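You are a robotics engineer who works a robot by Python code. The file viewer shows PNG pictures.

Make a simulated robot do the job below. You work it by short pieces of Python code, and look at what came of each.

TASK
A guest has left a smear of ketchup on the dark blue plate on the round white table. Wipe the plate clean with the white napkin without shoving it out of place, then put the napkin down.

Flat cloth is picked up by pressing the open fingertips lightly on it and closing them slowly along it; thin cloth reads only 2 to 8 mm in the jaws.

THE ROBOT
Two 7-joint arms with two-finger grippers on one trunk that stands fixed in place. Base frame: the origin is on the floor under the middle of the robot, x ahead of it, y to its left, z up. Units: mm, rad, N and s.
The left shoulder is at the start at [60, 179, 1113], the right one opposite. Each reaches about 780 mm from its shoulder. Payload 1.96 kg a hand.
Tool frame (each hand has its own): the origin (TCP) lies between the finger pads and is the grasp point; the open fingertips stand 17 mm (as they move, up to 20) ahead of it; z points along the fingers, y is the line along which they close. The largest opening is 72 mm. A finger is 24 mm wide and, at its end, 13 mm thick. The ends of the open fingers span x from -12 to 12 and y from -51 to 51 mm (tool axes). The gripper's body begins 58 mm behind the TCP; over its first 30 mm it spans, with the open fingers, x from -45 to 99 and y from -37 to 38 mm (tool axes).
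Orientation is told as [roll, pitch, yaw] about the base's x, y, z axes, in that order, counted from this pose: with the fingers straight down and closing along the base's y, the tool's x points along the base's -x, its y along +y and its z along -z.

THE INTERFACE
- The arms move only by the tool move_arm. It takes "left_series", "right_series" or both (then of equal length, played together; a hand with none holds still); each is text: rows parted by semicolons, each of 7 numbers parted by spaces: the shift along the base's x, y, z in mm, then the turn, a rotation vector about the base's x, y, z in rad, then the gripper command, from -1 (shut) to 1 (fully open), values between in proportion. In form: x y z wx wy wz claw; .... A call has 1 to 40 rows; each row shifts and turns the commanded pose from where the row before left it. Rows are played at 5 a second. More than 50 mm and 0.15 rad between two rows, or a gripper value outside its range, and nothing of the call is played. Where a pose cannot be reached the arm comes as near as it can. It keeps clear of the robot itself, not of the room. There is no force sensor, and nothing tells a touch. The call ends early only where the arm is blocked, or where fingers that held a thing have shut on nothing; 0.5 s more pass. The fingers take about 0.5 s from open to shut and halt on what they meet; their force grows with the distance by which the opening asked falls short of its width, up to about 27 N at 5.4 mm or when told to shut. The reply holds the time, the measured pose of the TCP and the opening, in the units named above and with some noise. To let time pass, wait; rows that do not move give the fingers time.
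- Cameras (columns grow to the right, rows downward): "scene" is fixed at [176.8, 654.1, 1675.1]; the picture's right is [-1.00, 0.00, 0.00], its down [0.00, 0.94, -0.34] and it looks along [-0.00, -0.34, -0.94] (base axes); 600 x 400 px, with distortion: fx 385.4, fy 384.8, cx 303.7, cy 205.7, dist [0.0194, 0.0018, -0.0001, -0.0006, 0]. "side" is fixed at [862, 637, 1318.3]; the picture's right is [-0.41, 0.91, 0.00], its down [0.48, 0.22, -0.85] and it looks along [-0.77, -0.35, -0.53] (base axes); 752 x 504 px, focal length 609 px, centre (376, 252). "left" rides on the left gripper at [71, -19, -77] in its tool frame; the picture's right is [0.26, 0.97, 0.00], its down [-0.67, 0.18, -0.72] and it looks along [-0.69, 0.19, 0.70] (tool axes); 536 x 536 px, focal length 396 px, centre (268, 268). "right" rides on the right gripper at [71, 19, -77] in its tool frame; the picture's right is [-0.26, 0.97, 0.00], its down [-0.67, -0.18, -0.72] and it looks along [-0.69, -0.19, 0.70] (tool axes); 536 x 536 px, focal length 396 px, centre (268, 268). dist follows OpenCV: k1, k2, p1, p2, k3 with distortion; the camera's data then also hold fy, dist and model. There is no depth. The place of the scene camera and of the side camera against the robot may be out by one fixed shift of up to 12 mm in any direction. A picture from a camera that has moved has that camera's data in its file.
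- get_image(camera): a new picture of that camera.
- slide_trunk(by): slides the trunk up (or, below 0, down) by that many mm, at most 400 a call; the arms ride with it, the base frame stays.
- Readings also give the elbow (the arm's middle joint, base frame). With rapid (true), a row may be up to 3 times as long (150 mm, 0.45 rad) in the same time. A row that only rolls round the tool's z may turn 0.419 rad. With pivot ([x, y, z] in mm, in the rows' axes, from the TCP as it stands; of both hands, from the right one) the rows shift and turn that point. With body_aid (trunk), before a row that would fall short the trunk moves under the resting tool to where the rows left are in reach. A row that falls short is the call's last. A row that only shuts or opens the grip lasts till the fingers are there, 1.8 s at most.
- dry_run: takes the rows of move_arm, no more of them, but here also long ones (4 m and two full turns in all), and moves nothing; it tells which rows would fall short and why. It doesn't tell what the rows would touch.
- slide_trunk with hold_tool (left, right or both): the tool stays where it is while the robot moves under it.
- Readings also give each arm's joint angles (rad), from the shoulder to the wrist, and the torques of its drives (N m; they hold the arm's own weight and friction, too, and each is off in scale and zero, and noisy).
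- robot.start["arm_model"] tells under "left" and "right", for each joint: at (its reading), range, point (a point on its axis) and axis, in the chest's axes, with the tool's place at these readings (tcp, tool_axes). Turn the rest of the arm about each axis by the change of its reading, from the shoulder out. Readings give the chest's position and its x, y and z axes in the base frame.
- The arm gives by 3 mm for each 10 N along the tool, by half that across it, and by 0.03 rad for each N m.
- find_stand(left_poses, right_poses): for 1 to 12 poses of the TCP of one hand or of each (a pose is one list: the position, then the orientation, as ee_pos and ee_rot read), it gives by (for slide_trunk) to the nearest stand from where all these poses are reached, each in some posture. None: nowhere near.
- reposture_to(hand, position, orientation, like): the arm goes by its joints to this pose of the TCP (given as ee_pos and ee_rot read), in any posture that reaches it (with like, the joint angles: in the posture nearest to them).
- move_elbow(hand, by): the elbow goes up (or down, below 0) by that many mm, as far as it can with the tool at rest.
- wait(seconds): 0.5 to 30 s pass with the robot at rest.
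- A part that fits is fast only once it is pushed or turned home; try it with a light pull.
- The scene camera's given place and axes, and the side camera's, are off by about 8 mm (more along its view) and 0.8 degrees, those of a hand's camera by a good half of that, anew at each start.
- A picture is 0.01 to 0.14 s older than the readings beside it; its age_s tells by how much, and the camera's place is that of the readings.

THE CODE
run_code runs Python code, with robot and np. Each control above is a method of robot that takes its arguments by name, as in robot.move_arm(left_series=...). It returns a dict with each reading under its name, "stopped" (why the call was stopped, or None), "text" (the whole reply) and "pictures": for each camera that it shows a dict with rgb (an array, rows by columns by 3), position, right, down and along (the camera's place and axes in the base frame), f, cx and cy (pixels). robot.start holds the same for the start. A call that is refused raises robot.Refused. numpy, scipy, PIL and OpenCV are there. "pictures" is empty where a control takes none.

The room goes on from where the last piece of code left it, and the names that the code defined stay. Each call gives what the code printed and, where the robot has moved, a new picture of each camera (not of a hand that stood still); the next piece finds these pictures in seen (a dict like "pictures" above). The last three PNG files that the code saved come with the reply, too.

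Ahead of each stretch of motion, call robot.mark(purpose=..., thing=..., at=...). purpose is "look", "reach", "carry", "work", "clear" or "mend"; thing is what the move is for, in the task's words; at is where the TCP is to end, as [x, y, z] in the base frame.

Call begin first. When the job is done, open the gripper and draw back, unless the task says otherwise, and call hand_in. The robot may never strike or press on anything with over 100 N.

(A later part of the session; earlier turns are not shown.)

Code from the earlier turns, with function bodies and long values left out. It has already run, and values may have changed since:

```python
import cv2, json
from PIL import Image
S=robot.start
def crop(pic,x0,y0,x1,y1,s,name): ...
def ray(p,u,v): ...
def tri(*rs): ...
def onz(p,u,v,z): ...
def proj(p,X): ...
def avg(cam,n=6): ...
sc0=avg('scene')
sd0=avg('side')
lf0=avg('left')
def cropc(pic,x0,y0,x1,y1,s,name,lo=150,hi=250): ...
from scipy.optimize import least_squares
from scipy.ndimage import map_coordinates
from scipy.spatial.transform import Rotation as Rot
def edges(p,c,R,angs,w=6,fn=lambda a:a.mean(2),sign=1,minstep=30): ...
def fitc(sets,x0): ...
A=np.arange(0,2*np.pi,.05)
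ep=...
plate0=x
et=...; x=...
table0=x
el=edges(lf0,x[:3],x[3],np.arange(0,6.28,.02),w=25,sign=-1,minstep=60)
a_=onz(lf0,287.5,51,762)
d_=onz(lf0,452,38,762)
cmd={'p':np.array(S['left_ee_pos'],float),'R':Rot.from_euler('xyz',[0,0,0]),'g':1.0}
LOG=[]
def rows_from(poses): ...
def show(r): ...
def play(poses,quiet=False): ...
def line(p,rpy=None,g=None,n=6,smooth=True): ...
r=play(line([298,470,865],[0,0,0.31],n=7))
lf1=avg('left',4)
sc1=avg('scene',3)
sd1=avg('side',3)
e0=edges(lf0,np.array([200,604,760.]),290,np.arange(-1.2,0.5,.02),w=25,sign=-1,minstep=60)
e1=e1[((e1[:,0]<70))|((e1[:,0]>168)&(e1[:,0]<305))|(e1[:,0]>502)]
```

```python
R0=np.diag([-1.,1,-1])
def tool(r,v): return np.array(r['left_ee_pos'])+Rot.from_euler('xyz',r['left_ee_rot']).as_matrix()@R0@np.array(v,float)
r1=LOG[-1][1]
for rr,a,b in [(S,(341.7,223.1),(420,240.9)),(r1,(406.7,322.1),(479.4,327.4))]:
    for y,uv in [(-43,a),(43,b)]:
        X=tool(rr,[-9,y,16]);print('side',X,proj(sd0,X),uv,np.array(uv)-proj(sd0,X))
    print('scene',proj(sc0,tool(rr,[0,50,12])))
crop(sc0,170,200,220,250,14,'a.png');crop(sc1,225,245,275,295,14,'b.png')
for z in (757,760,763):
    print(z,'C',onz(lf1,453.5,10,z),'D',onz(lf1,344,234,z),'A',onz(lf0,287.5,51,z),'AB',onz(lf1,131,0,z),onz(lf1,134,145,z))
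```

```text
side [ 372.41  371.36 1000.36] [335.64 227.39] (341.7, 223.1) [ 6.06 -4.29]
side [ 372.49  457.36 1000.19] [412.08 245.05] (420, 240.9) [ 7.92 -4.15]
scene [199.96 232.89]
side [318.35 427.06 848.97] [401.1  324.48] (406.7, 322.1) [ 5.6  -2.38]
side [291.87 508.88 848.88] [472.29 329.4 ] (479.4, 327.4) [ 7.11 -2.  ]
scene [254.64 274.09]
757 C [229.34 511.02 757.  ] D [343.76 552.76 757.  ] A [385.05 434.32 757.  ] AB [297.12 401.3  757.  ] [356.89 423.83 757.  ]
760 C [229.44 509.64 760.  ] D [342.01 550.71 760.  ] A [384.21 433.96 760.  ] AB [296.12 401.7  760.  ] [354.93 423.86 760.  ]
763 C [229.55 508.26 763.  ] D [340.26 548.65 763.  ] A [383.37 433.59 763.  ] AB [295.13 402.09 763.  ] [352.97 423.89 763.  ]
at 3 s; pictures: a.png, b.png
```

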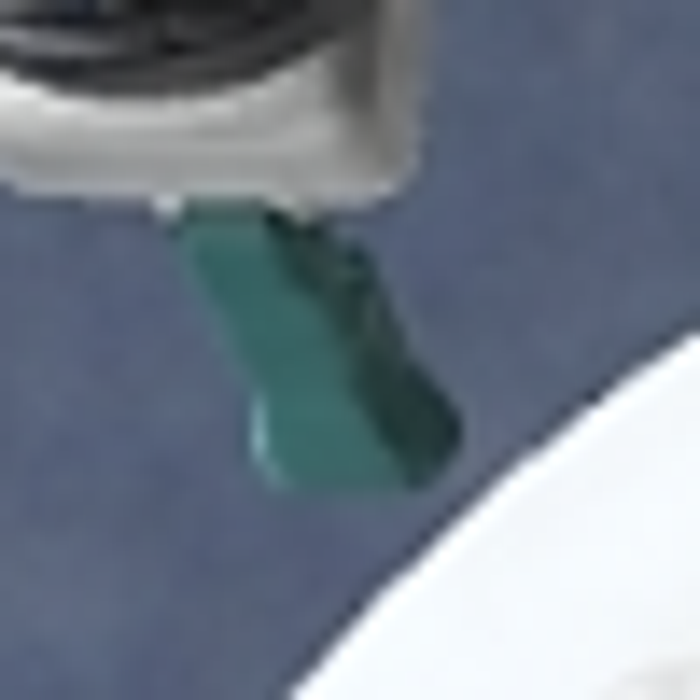

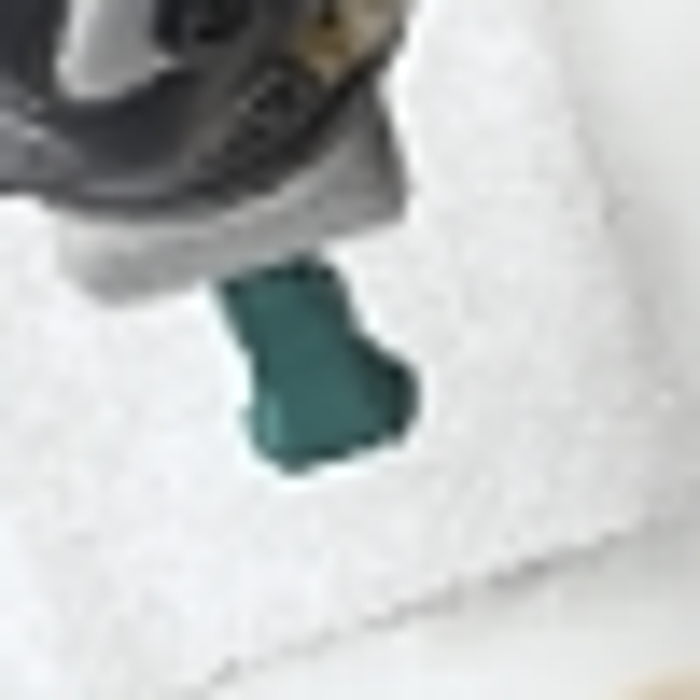

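```python
def corr(p,dx,dy):
    q=dict(p);q['cx']=p['cx']+dx;q['cy']=p['cy']+dy;return q
CS=(-5.7,3.7);CD=(6.3,-1.6)
scc=corr(sc0,*CS);sdc=corr(sd0,*CD)
print('ketchup',tri(ray(scc,328.2,365.3),ray(sdc,633.6,336.0)))
cs=[tri(ray(scc,*a),ray(sdc,*b)) for a,b in [((212.8,249),(386,421)),((260.3,233.5),(391.2,348.5)),((276,281.3),(482.5,355.5)),((226,298),(490,426))]]
for c in cs: print(c)
print('centre',np.mean([c[0] for c in cs],0))
print('plate',fitc([(scc,ep[0][1]),(sdc,ep[1][1])],plate0))
print('table',fitc([(scc,et[0][1]),(sdc,et[1][1])],table0))
print('stain',tri(ray(scc,140+562/4,180+508/4),ray(sdc,320+621/3,230+403/3)))
print('glass bottom',tri(ray(scc,140+452/4,180+843/4),ray(sdc,320+1043/3,230+597/3)))
M=S['arm_model']['left']
def fk(q):
    T=np.eye(3);t=np.zeros(3);ax=[];pt=[]
    for i in range(7):
        a=np.array(M['axis'][i]);p=np.array(M['point'][i])
        ax.append(T@a);pt.append(T@p+t)
        Ri=Rot.from_rotvec(a/np.linalg.norm(a)*(q[i]-M['at'][i])).as_matrix()
        t=T@(p-Ri@p)+t;T=T@Ri
    tcp=T@np.array(M['tcp'])+t
    J=np.array([np.r_[np.cross(ax[i],tcp-pt[i])/1000,ax[i]] for i in range(7)]).T
    return tcp,J
print(fk(r1['left_joint angles']))
```

```text
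ketchup (array([110.33, 689.1 , 758.7 ]), [0.1, 0.1])
(array([386.16, 426.23, 747.17]), [2.7, 2.7])
(array([270.24, 385.79, 754.63]), [0.2, 0.2])
(array([229.14, 504.08, 751.74]), [0.2, 0.2])
(array([345.69, 545.08, 751.12]), [2.4, 2.4])
centre [307.81 465.3  751.17]
plate (array([109.06, 690.05, 766.43,  95.48]), np.float64(0.3203555504864539))
table (array([199.46, 597.01, 747.79, 296.33]), np.float64(0.4996369872329467))
stain (array([217.66, 563.36, 748.19]), [0.2, 0.2])
glass bottom (array([273.48, 739.9 , 760.37]), [0.7, 0.7])
(array([ 294.91,  463.73, -245.19]), array([[-0.29, -0.17,  0.33, -0.29,  0.08, -0.11, -0.  ],
       [ 0.24, -0.18, -0.29, -0.33, -0.05, -0.16, -0.  ],
       [-0.  , -0.37, -0.02, -0.18, -0.  , -0.  , -0.  ],
       [-0.  , -0.71, -0.41, -0.76, -0.28, -0.83, -0.  ],
       [-0.  ,  0.7 , -0.42,  0.64, -0.41,  0.57, -0.  ],
       [ 1.  , -0.  , -0.81,  0.06,  0.87, -0.  ,  1.  ]]))
at 3 s; pictures: none, as the robot has not moved
```

```python
robot.mark(purpose='reach',thing='white napkin',at=[307,469,783])
r=play(line([308.5,473.5,783],n=6))
lf2=avg('left',3);sd2=avg('side',3)
crop(sd2,360,300,520,450,7,'a.png')
```

```text
t 4.2 cmd [308.5 473.5 783. ] pos [306.7 472.1 782.9] rot [-0.001, -0.003, 0.313] w 72.0 stop None
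   q [0.815, 0.911, -0.063, 1.855, 0.133, 0.377, -0.663] tau [0.06, -15.42, 0.51, -3.23, 0.18, -0.03, 0.39] chest 1113.2
at 4 s; pictures: scene, left, side, a.png
```

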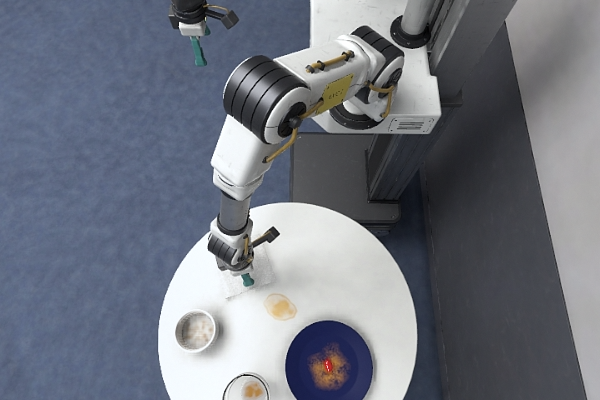

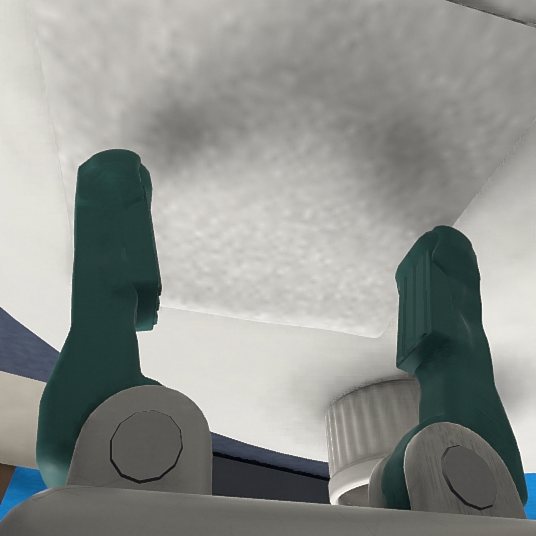

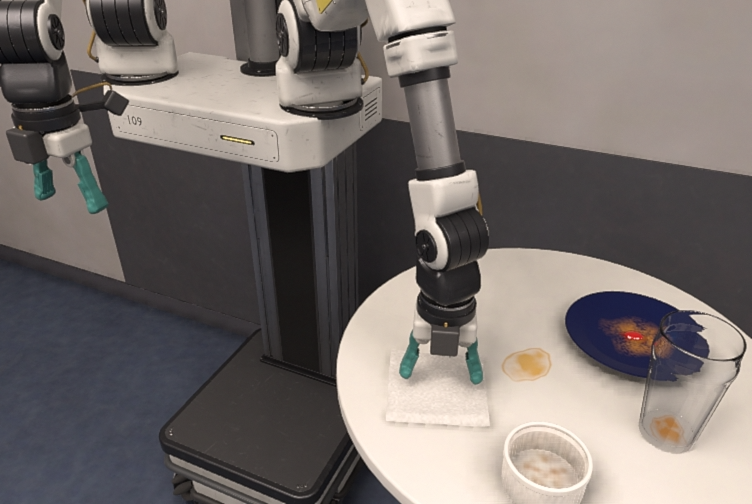

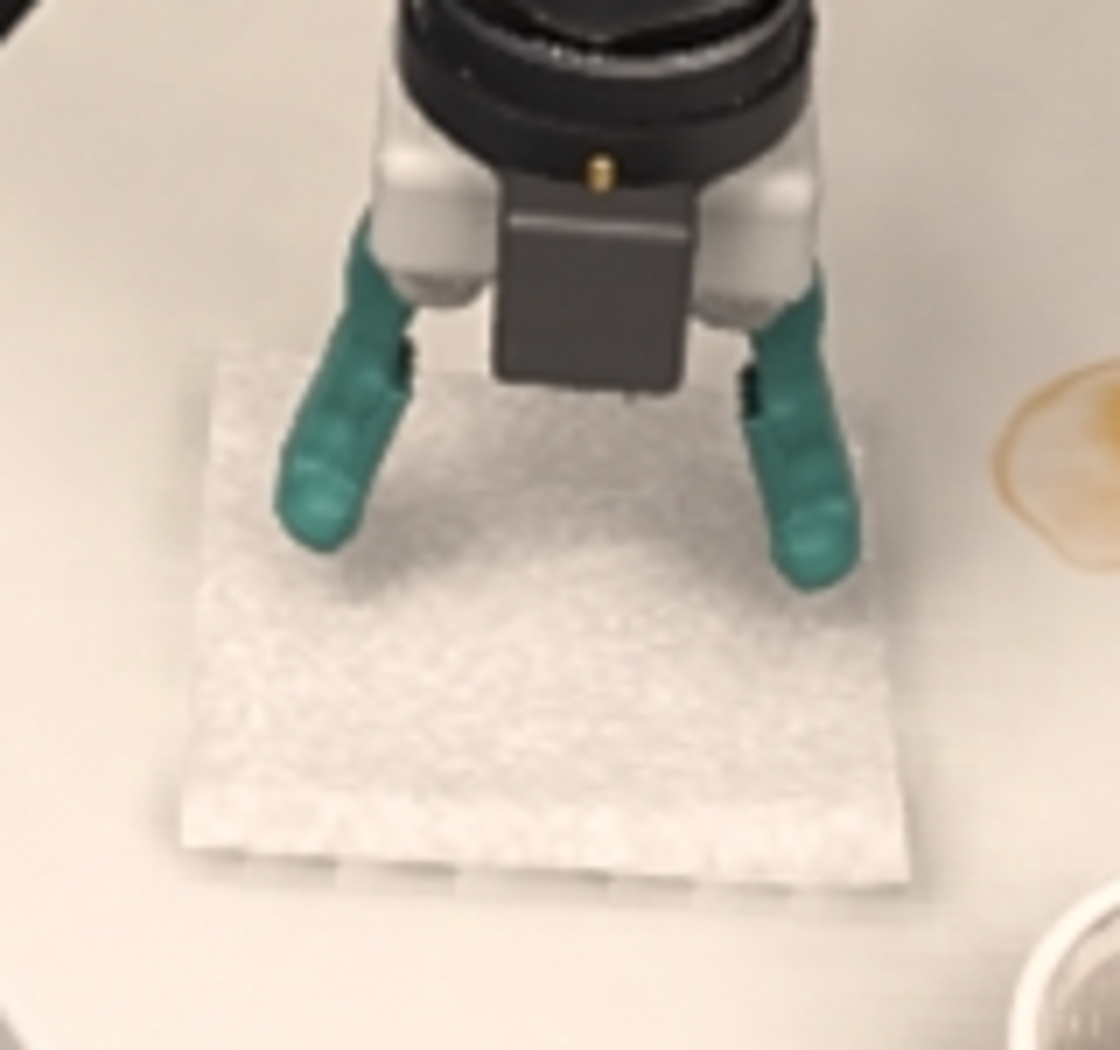

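```python
from scipy.ndimage import gaussian_filter
def projN(p,X):
    X=X-p['position'];d=X@p['along'];x=X@p['right']/d;y=X@p['down']/d
    if 'dist' in p:
        k1,k2,p1,p2,k3=p['dist'];r=x*x+y*y;s=1+k1*r+k2*r*r
        x,y=x*s+2*p1*x*y+p2*(r+2*x*x),y*s+p1*(r+2*y*y)+2*p2*x*y
    return p['cx']+p['f']*x,p['cy']+p.get('fy',p['f'])*y
def samp(p,X):
    u,v=projN(p,X);return map_coordinates(np.asarray(p['rgb'],float).mean(2),[v-.5,u-.5],order=1)
ex=np.array([np.cos(.31),np.sin(.31),0]);ey=np.array([-np.sin(.31),np.cos(.31),0])
for off in [(-30,-20),(-30,20),(0,0),(25,0)]:
    best=[]
    a,b=np.meshgrid(np.arange(-15,15,.5)+off[0],np.arange(-15,15,.5)+off[1])
    for z in np.arange(745,770,.5):
      for s in np.arange(-1.5,1.6,.5):
        X=np.array([307,469,z])+a[...,None]*ex+b[...,None]*ey
        i1=samp(lf1,X);i2=samp(lf2,X+s*ey)
        i1=gaussian_filter(i1,1)-gaussian_filter(i1,5);i2=gaussian_filter(i2,1)-gaussian_filter(i2,5)
        best.append((round(np.corrcoef(i1.ravel(),i2.ravel())[0,1],3),z,s))
    print(off,np.array(sorted(best)[-3:]).tolist())
print(tri(ray(lf1,344,234),ray(lf2,380,337),ray(lf0,452,38)))
r=LOG[-1][1]
for z in (753,757):
  for uv in [(28,10),(70,200),(533,122),(455,225),(450,2),(535,27),(165,307),(380,337)]:
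    d=onz(lf2,*uv,z)-np.array(r['left_ee_pos']);print(z,uv,round(d@ex,1),round(d@ey,1))
print('tips in hand cam',proj(lf2,tool(r,[9,-43,16])),proj(lf2,tool(r,[9,43,16])))
```

```text
(-30, -20) [[0.052, 765.5, 0.5], [0.052, 767.0, 0.5], [0.054, 765.0, 0.5]]
(-30, 20) [[0.838, 755.0, 0.5], [0.84, 755.5, 0.5], [0.84, 756.0, 0.5]]
(0, 0) [[0.925, 758.0, 0.0], [0.928, 757.0, 0.0], [0.931, 757.5, 0.0]]
(25, 0) [[0.974, 757.5, 0.0], [0.978, 758.5, 0.0], [0.986, 758.0, 0.0]]
(array([342.62, 552.24, 758.68]), [0.6, 1.8, 1.3])
753 (28, 10) -33.0 -67.5
753 (70, 200) 21.3 -62.3
753 (533, 122) -41.5 65.3
753 (455, 225) -3.1 66.2
753 (450, 2) -60.4 26.1
753 (535, 27) -61.3 48.6
753 (165, 307) 69.7 -27.4
753 (380, 337) 65.6 72.2
757 (28, 10) -34.4 -65.8
757 (70, 200) 17.8 -60.8
757 (533, 122) -42.6 62.1
757 (455, 225) -5.6 62.9
757 (450, 2) -60.8 24.4
757 (535, 27) -61.7 46.0
757 (165, 307) 64.4 -27.1
757 (380, 337) 60.6 68.8
tips in hand cam [120.58 156.46] [414.85 223.51]
at 4 s; pictures: none, as the robot has not moved
```

```python
def force(r,ref):
    J=fk(r['left_joint angles'])[1][:3]
    d=np.array(r['left_joint torques'])-np.array(ref['left_joint torques'])
    return -np.linalg.lstsq(J.T,d,rcond=None)[0]
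robot.mark(purpose='reach',thing='white napkin',at=[307,469,771])
ref=LOG[-1][1]
r=play(line([309.5,470.5,776],g=0.5,n=3));print(force(r,ref))
ref=r
for z in [774,772,770.5,769]:
    r=play(line([309.5,470.5,z],n=1));F=force(r,ref);print(F)
    if F[2]>2.5 or r['left_ee_pos'][2]-z>0.9: break
```

```text
t 5.2 cmd [309.5 470.5 776. ] pos [309.6 468.4 776.3] rot [-0.001, 0.003, 0.312] w 53.9 stop None
   q [0.806, 0.93, -0.061, 1.848, 0.134, 0.367, -0.656] tau [0.22, -15.42, 0.25, -2.93, 0.19, 0.05, 0.4] chest 1113.2
[ 0.86  0.27 -0.67]
t 5.9 cmd [309.5 470.5 774. ] pos [308.6 469.6 774.4] rot [-0.001, 0.003, 0.312] w 53.9 stop None
   q [0.81, 0.939, -0.059, 1.843, 0.134, 0.363, -0.658] tau [0.53, -14.75, 0.56, -2.94, 0.19, -0.02, 0.33] chest 1113.2
[-0.48 -0.48  2.36]
t 6.6 cmd [309.5 470.5 772. ] pos [309.  470.3 772.1] rot [-0.001, 0.003, 0.312] w 53.9 stop None
   q [0.81, 0.946, -0.059, 1.838, 0.134, 0.363, -0.658] tau [0.44, -15.31, 0.44, -2.98, 0.16, 0.0, 0.35] chest 1113.2
[-0.19 -0.2   0.55]
t 7.1 cmd [309.5 470.5 770.5] pos [308.9 469.6 771.2] rot [-0.001, 0.001, 0.312] w 53.9 stop None
   q [0.81, 0.949, -0.059, 1.838, 0.134, 0.36, -0.658] tau [0.48, -14.96, 0.54, -2.56, 0.16, 0.1, 0.34] chest 1113.2
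[0.26 0.43 0.82]
t 7.5 cmd [309.5 470.5 769. ] pos [308.9 469.5 770.9] rot [-0.001, 0.001, 0.312] w 53.9 stop None
   q [0.81, 0.949, -0.059, 1.836, 0.134, 0.358, -0.658] tau [0.62, -12.31, 0.6, -2.45, 0.16, 0.06, 0.34] chest 1113.3
[-0.9  -1.21  9.35]
at 8 s; pictures: scene, left, side
```

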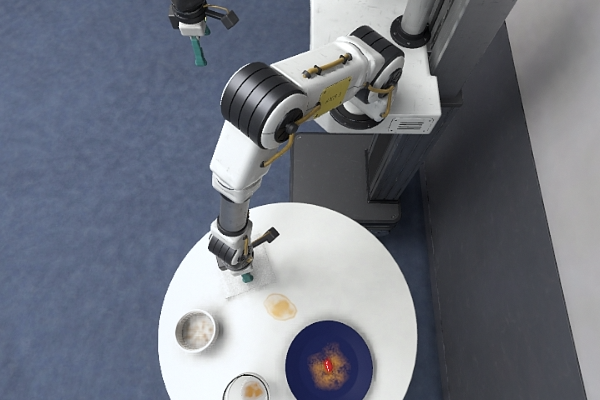

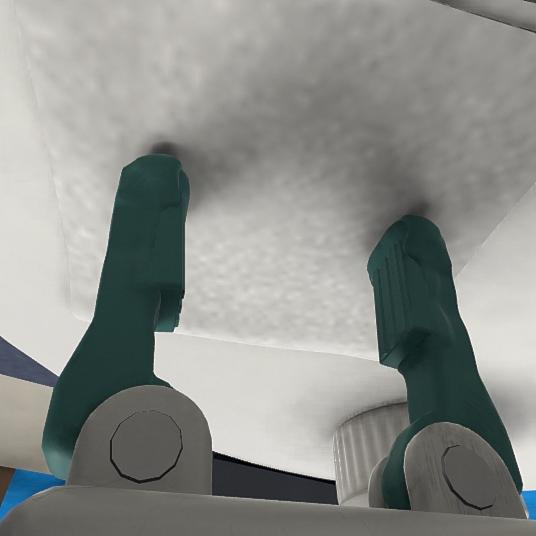

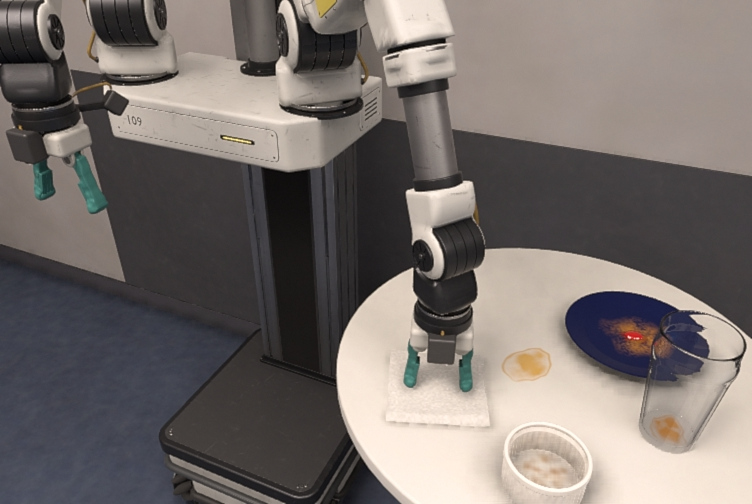

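```python
robot.mark(purpose='reach',thing='white napkin',at=[309,469.5,771])
gs=[0.37,0.24,0.1,-0.05,-0.2,-0.35,-0.5,-0.64,-1,-1,-1]
zs=[769.4,769.8,770,770.1,770.1,770,769.9,769.8,769.8,769.8,769.8]
r=play([([309.5,470.5,z],cmd['R'],g) for z,g in zip(zs,gs)]);print(force(r,ref))
sd3=avg('side',2);crop(sd3,360,300,520,450,7,'a.png')
```

```text
t 26.1 cmd [309.5 470.5 769.8] pos [308.7 468.  771.6] rot [-0.005, -0.003, 0.313] w 3.8 stop None
   q [0.819, 0.951, -0.052, 1.841, 0.136, 0.353, -0.663] tau [0.44, -14.23, 0.38, -2.79, 0.17, 0.14, 0.35] chest 1113.2
[-0.28 -0.47  3.52]
at 26 s; pictures: scene, left, side, a.png
```

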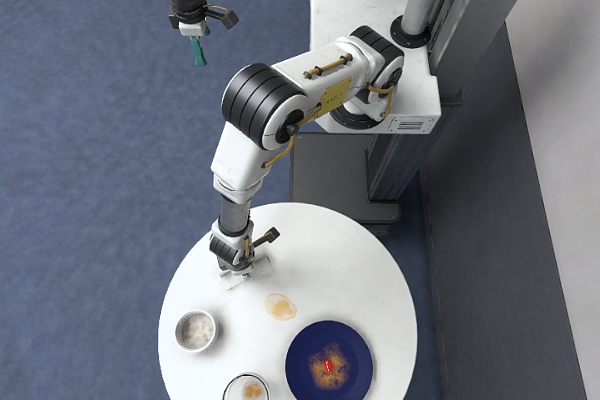

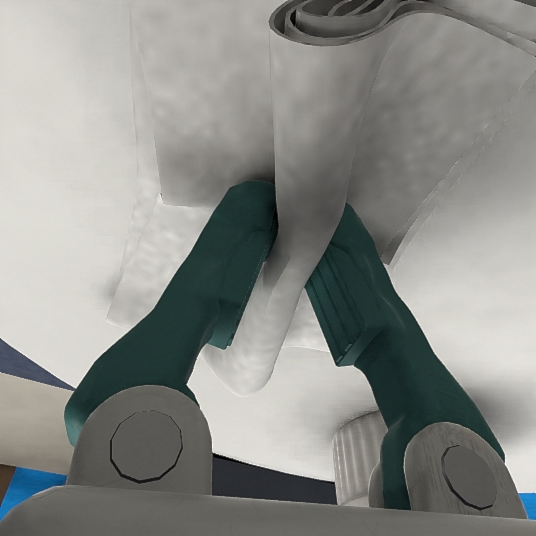

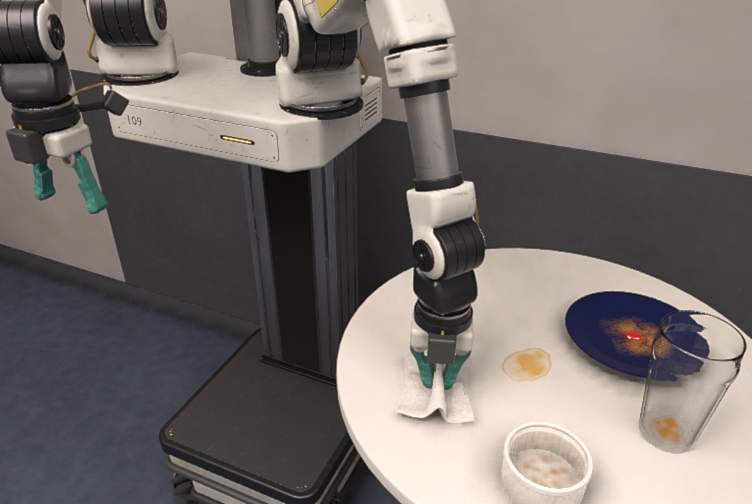

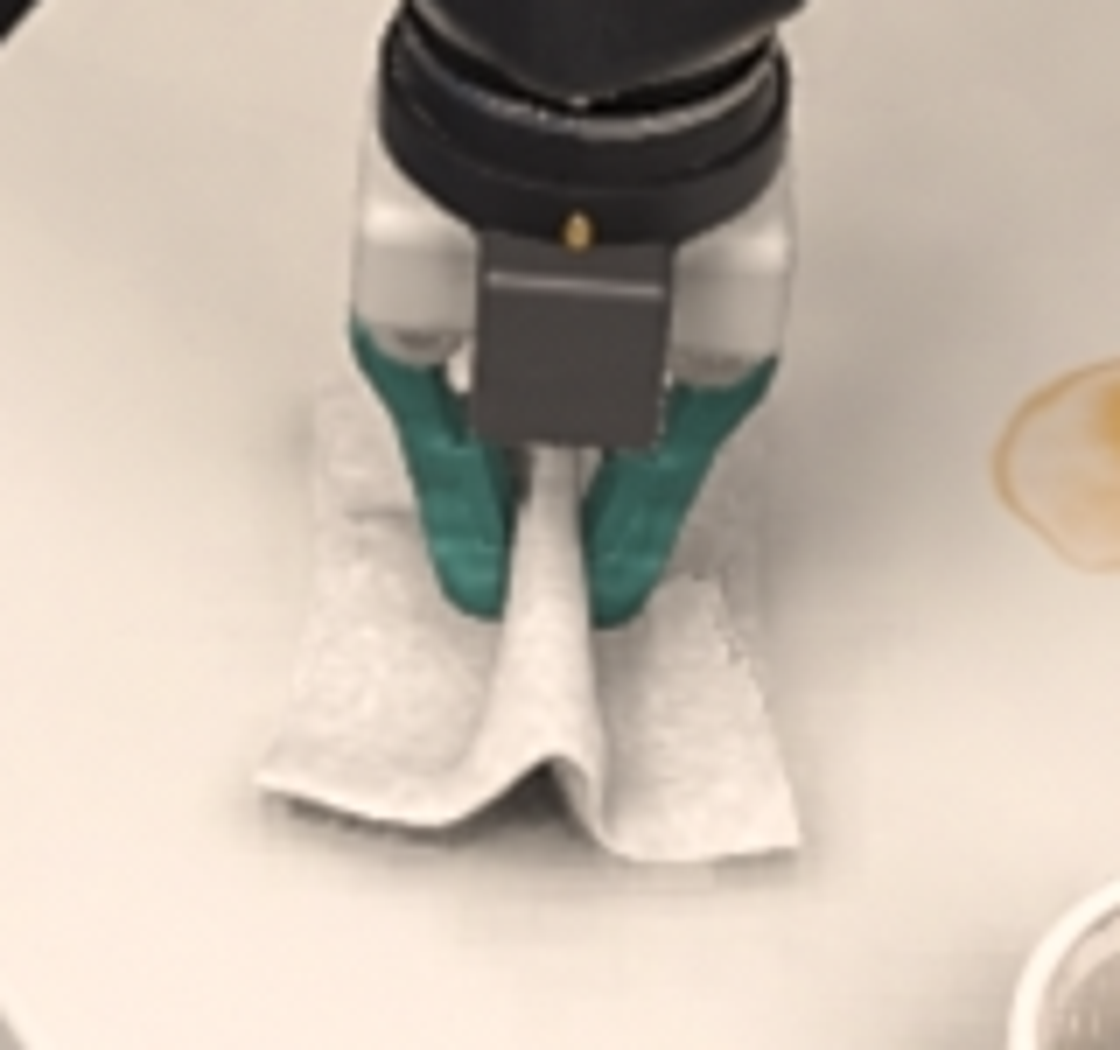

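```python
from scipy.special import comb
def bez(ctrl,rpy=None,g=None,n=10):
    C=np.array([cmd['p']]+list(ctrl),float);k=len(C)-1
    t=np.linspace(0,1,400);B=sum(comb(k,i)*(t**i*(1-t)**(k-i))[:,None]*C[i] for i in range(k+1))
    L=np.r_[0,np.cumsum(np.linalg.norm(np.diff(B,axis=0),axis=1))];L/=L[-1]
    ln=line(C[-1],rpy,g,n);out=[]
    for i in range(1,n+1):
        s=i/n;s=s*s*(3-2*s)
        out.append((np.array([np.interp(s,L,B[:,j]) for j in range(3)]),ln[i-1][1],ln[i-1][2]))
    return out
path=bez([[309.5,470.5,880],[230,530,850],[116,655,835]],rpy=[0,0,0.15],n=14)
d=robot.dry_run(left_series=rows_from(path+[([116,655,775],path[-1][1],-1),([100,735,775],path[-1][1],-1),([100,735,830],path[-1][1],-1)]));print(d['text'])
print(np.array([p[0] for p in path]))
if 'short' not in d['text'] or 'no row' in d['text'].lower():
    robot.mark(purpose='carry',thing='white napkin to the dark blue plate',at=[116,655,835])
    r=play(path)
    sd4=avg('side',3);lf4=avg('left',2);sc4=avg('scene',2);crop(sd4,530,220,730,400,6,'a.png')
```

```text
left hand would fall short: row 17 (row 17: joint 6 at its end (1 is at the shoulder); short by 45.0 mm and 0.017 rad; another posture of the arm reaches the last pose; with body_aid the robot looks for a place from which the rows are in reach)
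[[309.45 470.54 774.44]
 [308.72 471.09 787.41]
 [305.34 473.71 806.87]
 [295.24 481.79 828.66]
 [275.97 497.94 843.93]
 [252.01 519.   849.74]
 [227.07 541.93 850.  ]
 [202.63 565.3  847.72]
 [179.65 588.06 844.52]
 [158.98 609.17 841.33]
 [141.45 627.55 838.62]
 [127.89 642.06 836.63]
 [119.12 651.59 835.42]
 [116.   655.   835.  ]]
at 26 s; pictures: scene, side
```

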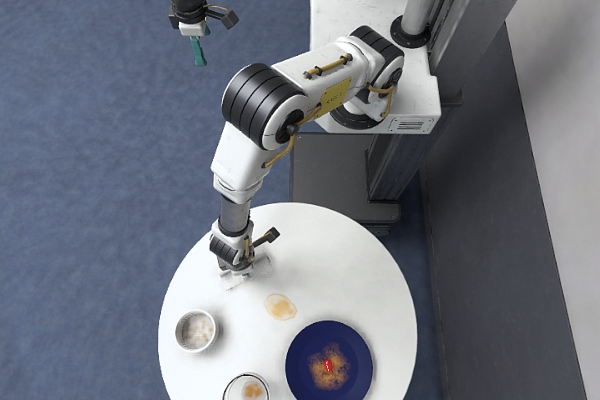

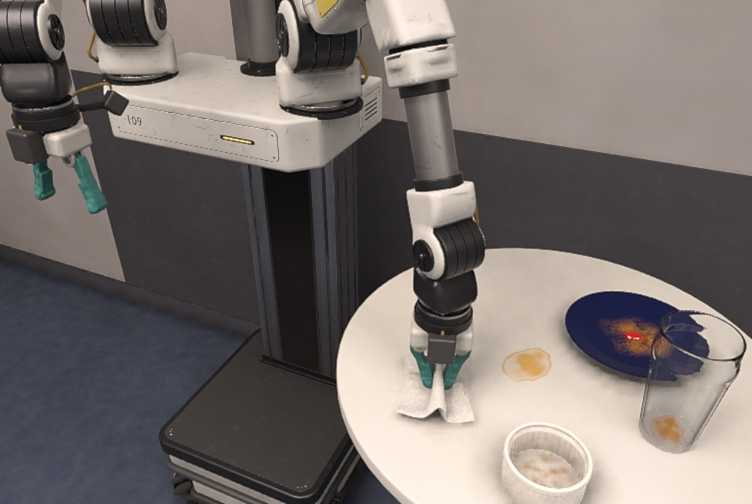

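```python
Q=path[-1][1]
d=robot.dry_run(left_series=rows_from(path+[([116,655,777],Q,-1),([104,722,779],Q,-1),([104,722,790],Q,-1),([116,655,777],Q,-1),([130,620,850],Q,-1)]));print(d['text'])
robot.mark(purpose='carry',thing='white napkin to the dark blue plate',at=[116,655,835])
r=play(path)
sd4=avg('side',3);lf4=avg('left',2);sc4=avg('scene',2);crop(sd4,530,220,730,400,6,'a.png')
```

```text
every row is in reach
t 29.3 cmd [116. 655. 835.] pos [114.5 652.2 835.6] rot [-0.005, 0.003, 0.148] w 3.6 stop None
   q [1.44, 0.974, -0.026, 1.44, 0.03, 0.733, -1.328] tau [0.58, -17.33, 0.57, -4.99, 0.17, -0.04, 0.34] chest 1112.8
at 30 s; pictures: scene, left, side, a.png
```

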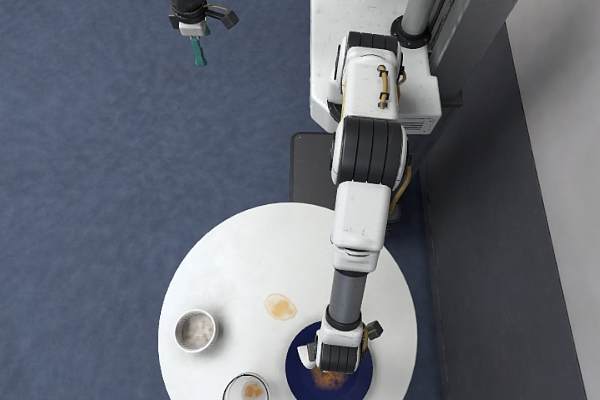

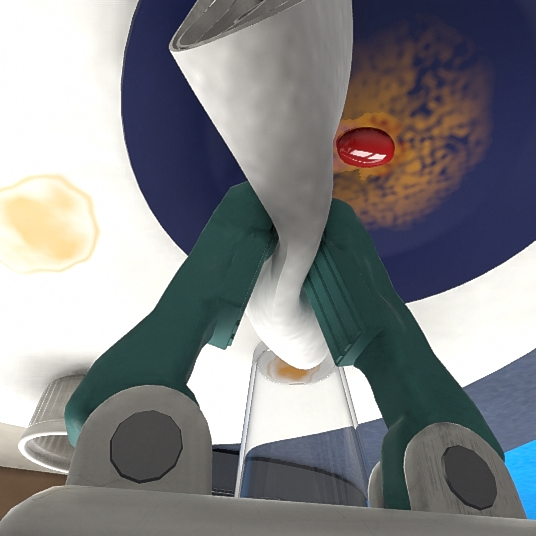

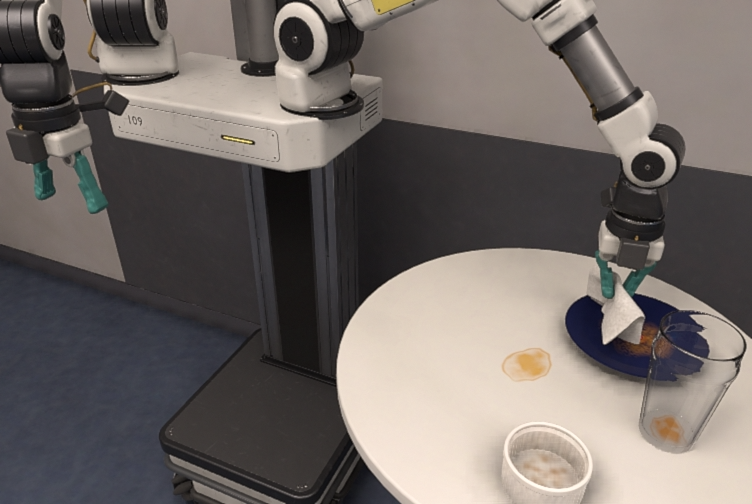

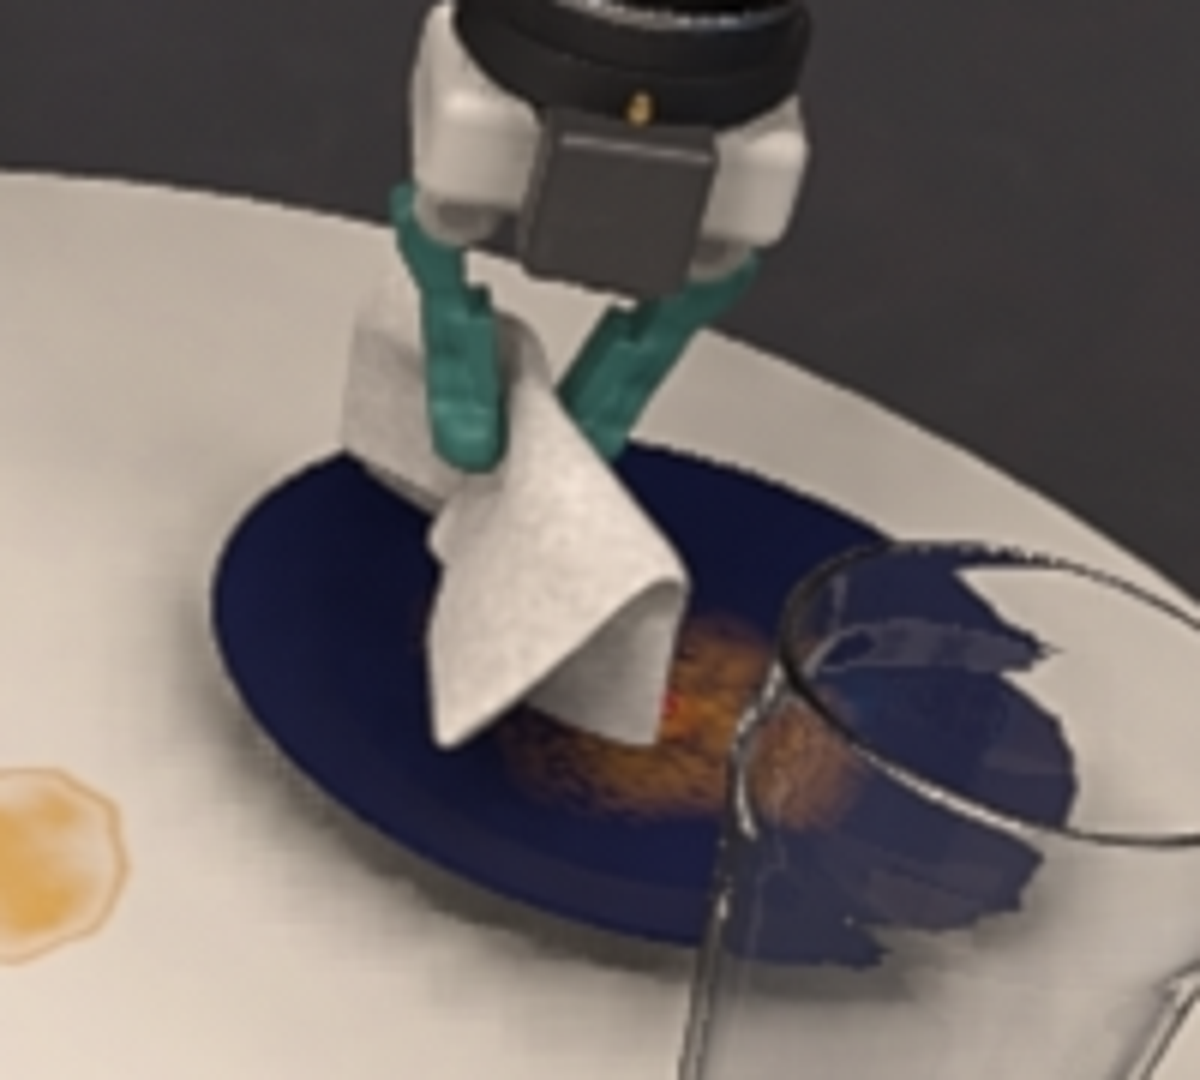

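```python
crop(lf4,300,60,460,240,6,'a.png')
pl=np.array([109,690,768,95.5])
el=edges(lf4,pl[:3],pl[3],np.arange(0,6.28,.03),w=25,minstep=80)
el=el[((el[:,0]<185)&(el[:,1]<250))|((el[:,0]>415)&(el[:,1]<310))]
print(len(el))
for z in [766,769,772,775,778]:
    X=np.array([onz(lf4,u,v,z)[:2] for u,v in el])
    s=least_squares(lambda x:np.hypot(*(X-x[:2]).T)-x[2],[109,690,95.],loss='soft_l1');print(z,s.x,np.median(abs(s.fun)))
for z in [757,760,763]: print(z,onz(lf4,366,147,z),onz(lf4,336,147,z),onz(lf4,395,147,z),onz(lf4,366,127,z),onz(lf4,366,167,z))
print('stain',onz(lf4,40,224,752),onz(lf4,40,224,755))
def top(p,c,z,h=70,s=7):
    a,b=np.meshgrid(np.arange(-h,h,1/s),np.arange(-h,h,1/s))
    X=np.stack([c[0]-a,c[1]+b,np.full_like(a,z)],-1);u,v=projN(p,X)
    return cv2.remap(np.asarray(p['rgb']).astype(np.uint8),(u-.5).astype(np.float32),(v-.5).astype(np.float32),cv2.INTER_CUBIC)
Image.fromarray(np.hstack([top(lf4,(109,690),760,s=4),top(scc,(109,690),757,s=4),top(sdc,(109,690),757,s=4)])).save('b.png')
r=LOG[-1][1]
print('tip in side',proj(sdc,tool(r,[-9,-9,18])),(530+470/6,220+472/6))
```

```text
60
766 [108.91 697.44 100.37] 0.07280246866183404
769 [107.67 695.95  98.33] 0.07133997312006812
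772 [106.42 694.46  96.29] 0.06987644009498695
775 [105.17 692.97  94.24] 0.06841187681654048
778 [103.92 691.48  92.2 ] 0.06694629202437596
757 [108.4  696.47 757.  ] [113.58 684.68 757.  ] [103.4  707.87 757.  ] [100.8  691.42 757.  ] [116.62 701.94 757.  ]
760 [107.24 695.09 760.  ] [112.31 683.52 760.  ] [102.33 706.26 760.  ] [ 99.78 690.13 760.  ] [115.29 700.45 760.  ]
763 [106.07 693.7  763.  ] [111.05 682.36 763.  ] [101.26 704.66 763.  ] [ 98.76 688.84 763.  ] [113.97 698.96 763.  ]
stain [215.86 567.37 752.  ] [212.73 568.43 755.  ]
tip in side [607.63 300.24] (608.3333333333334, 298.6666666666667)
at 30 s; pictures: a.png, b.png
```

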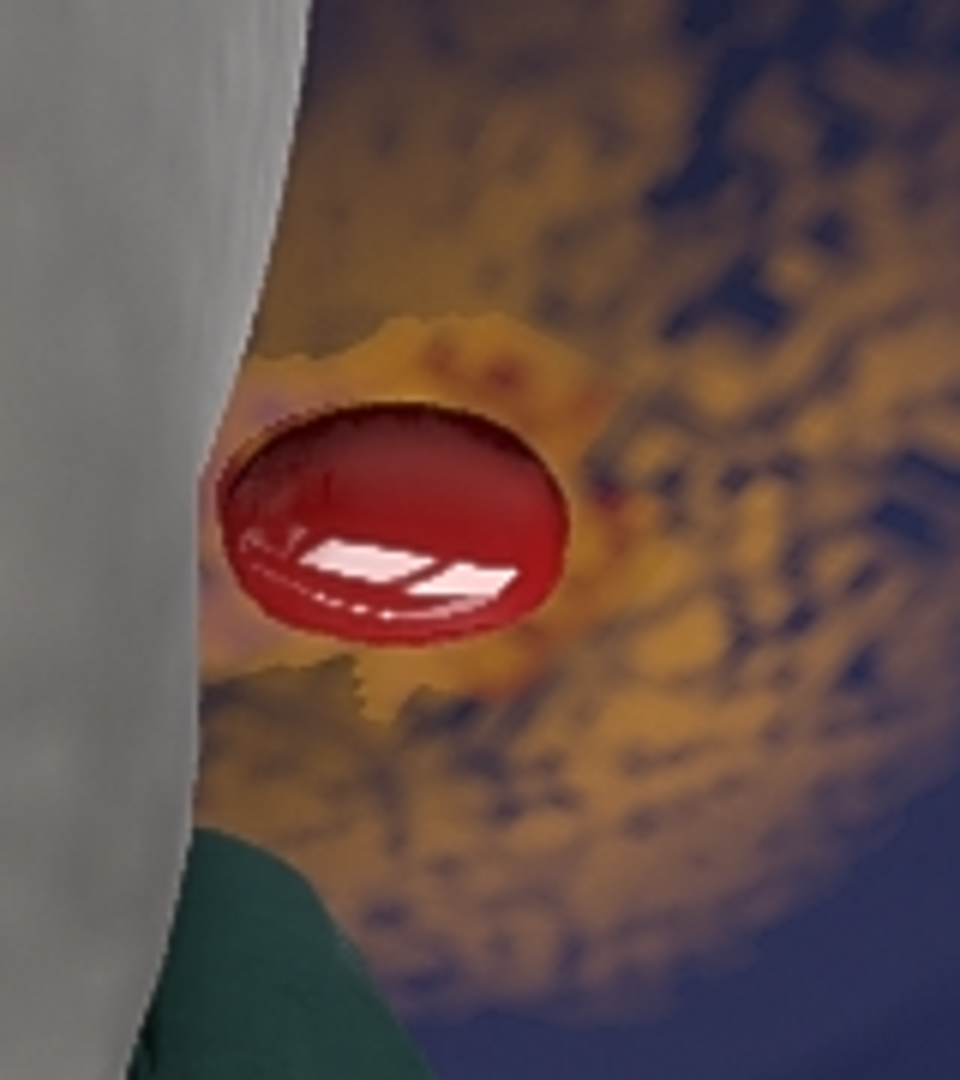

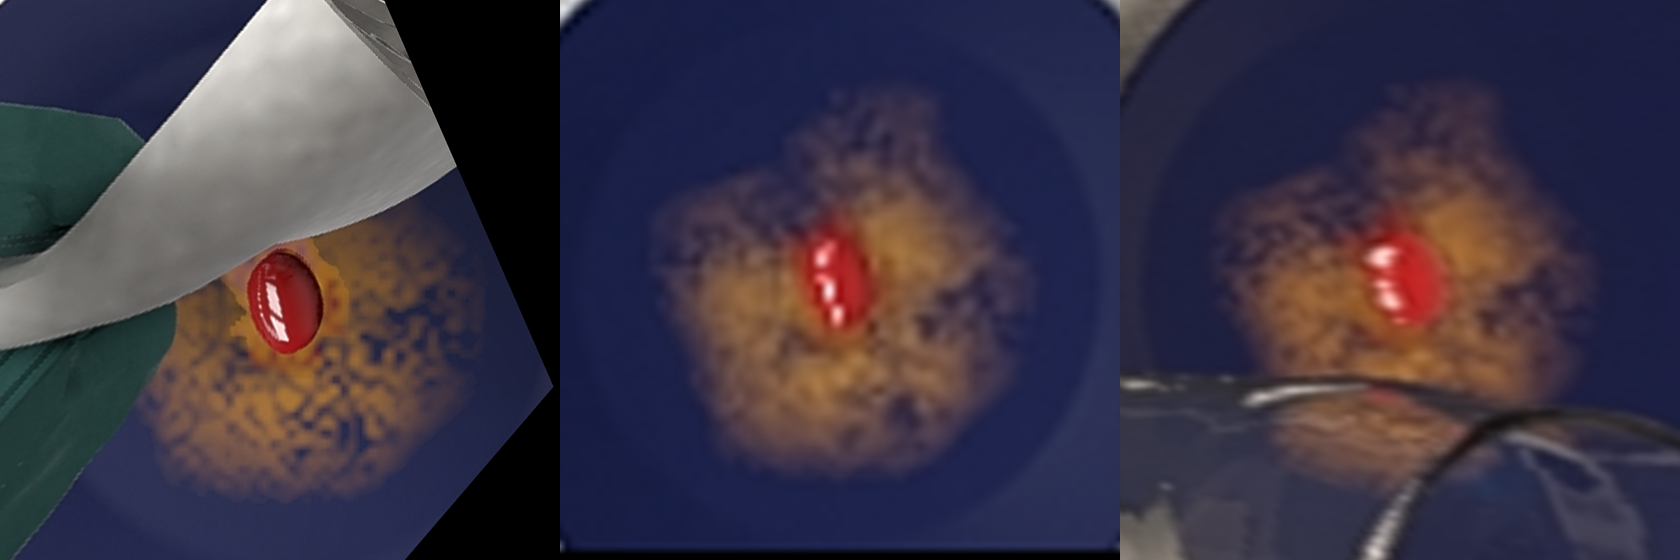

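```python
robot.mark(purpose='carry',thing='white napkin onto the dark blue plate',at=[112.5,680,789])
r=play(bez([[116.5,650,812],[115,660,800],[112.5,680,789]],rpy=[0.12,0,0.15],n=9))
sd5=avg('side',3);lf5=avg('left',2);crop(sd5,550,250,720,400,7,'a.png')
```

```text
t 31.9 cmd [112.5 680.  789. ] pos [111.  679.3 789.5] rot [0.116, -0.003, 0.151] w 3.6 stop None
   q [1.431, 1.112, -0.044, 1.358, 0.019, 0.559, -1.312] tau [0.15, -18.33, 0.29, -4.87, 0.11, -0.14, 0.37] chest 1112.8
at 33 s; pictures: scene, left, side, a.png
```

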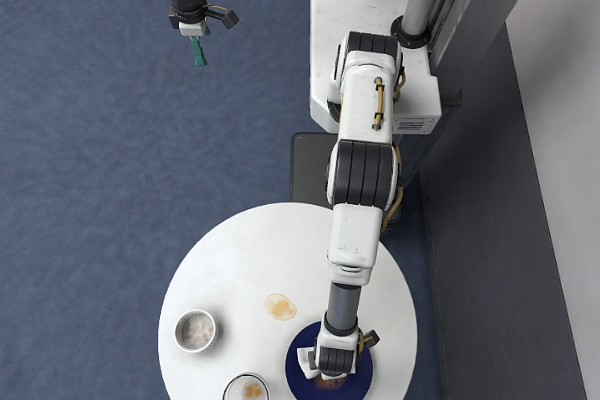

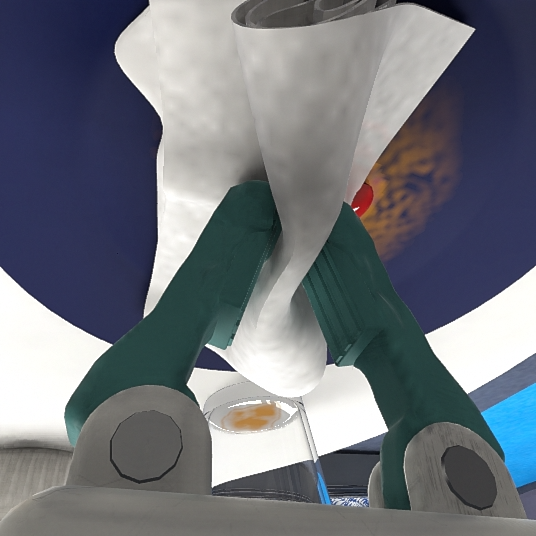

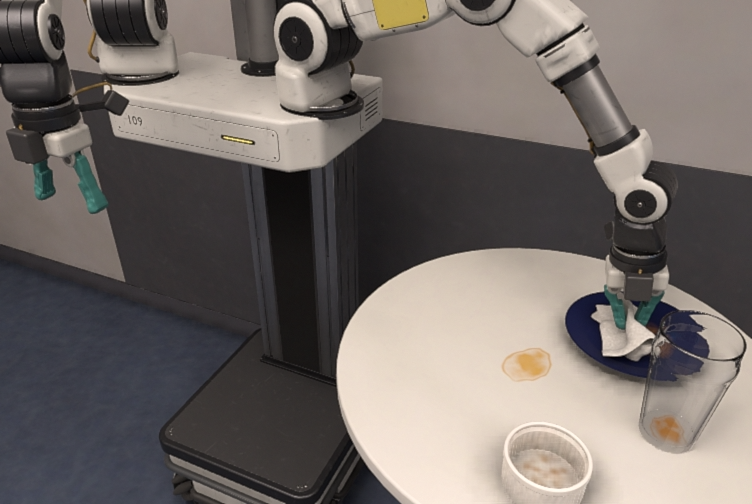

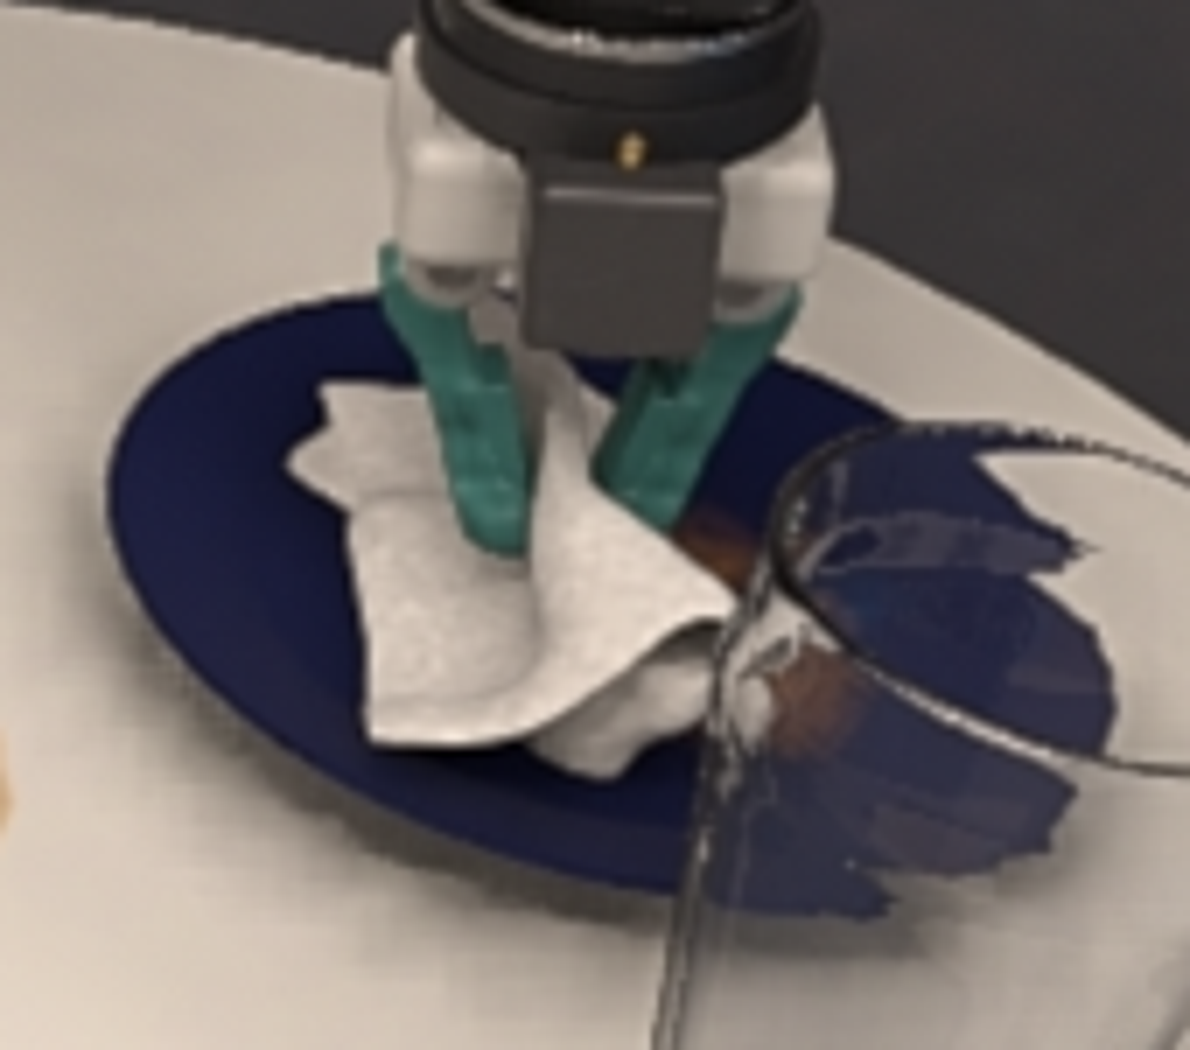

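```python
for c in [(105,722),(90,715),(118,724)]:
    best=[]
    a,b=np.meshgrid(np.arange(-8,8,.4),np.arange(-8,8,.4))
    for z in np.arange(750,775,.5):
      for s in np.arange(-1.5,1.6,.5):
        X=np.stack([c[0]+a,c[1]+b,np.full_like(a,z)],-1)
        i1=samp(lf4,X);i2=samp(lf5,X+s*np.array([.8,-.6,0]))
        i1=gaussian_filter(i1,1)-gaussian_filter(i1,6);i2=gaussian_filter(i2,1)-gaussian_filter(i2,6)
        best.append((round(np.corrcoef(i1.ravel(),i2.ravel())[0,1],3),z,s))
    print(c,np.array(sorted(best)[-3:]).tolist())
def plate_now():
    p=corr(avg('scene',2),*CS)
    e=edges(p,np.array([109.06,690.05,766.43]),95.5,A,minstep=80,w=5)
    X=np.array([onz(p,u,v,766.43)[:2] for u,v in e])
    s=least_squares(lambda x:np.hypot(*(X-x).T)-95.48,[109,690],loss='cauchy',f_scale=.7)
    return s.x,len(e),np.median(abs(s.fun))
print(plate_now())
```

```text
(105, 722) [[0.772, 767.5, 1.0], [0.772, 768.5, 1.0], [0.779, 768.0, 1.0]]
(90, 715) [[0.653, 767.0, 1.0], [0.667, 768.0, 1.0], [0.68, 767.5, 1.0]]
(118, 724) [[0.214, 768.5, -0.5], [0.215, 768.0, 0.0], [0.215, 768.5, 0.0]]
(array([109.09, 690.58]), 57, np.float64(0.2289157221329816))
at 33 s; pictures: none, as the robot has not moved
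```

```python
robot.mark(purpose='work',thing='press the white napkin on the dark blue plate',at=[112.5,680,781])
ref=LOG[-1][1]
for z in [787,785,783.5,782,780.5,779,777.5]:
    r=play(line([112.5,680,z],n=1));F=force(r,ref);print(F)
    if F[2]>3 or r['left_ee_pos'][2]-z>1.1: break
sd6=avg('side',3);lf6=avg('left',2);crop(sd6,550,250,720,400,7,'a.png');print(plate_now())
```

```text
t 33.3 cmd [112.5 680.  787. ] pos [111.1 678.7 788.4] rot [0.116, -0.003, 0.151] w 3.6 stop None
   q [1.429, 1.117, -0.044, 1.354, 0.019, 0.553, -1.311] tau [0.3, -17.32, 0.49, -5.13, 0.14, -0.19, 0.37] chest 1112.8
[-0.24 -2.09  3.22]
(array([109.09, 690.57]), 58, np.float64(0.23028509982457734))
at 33 s; pictures: scene, side, a.png
```

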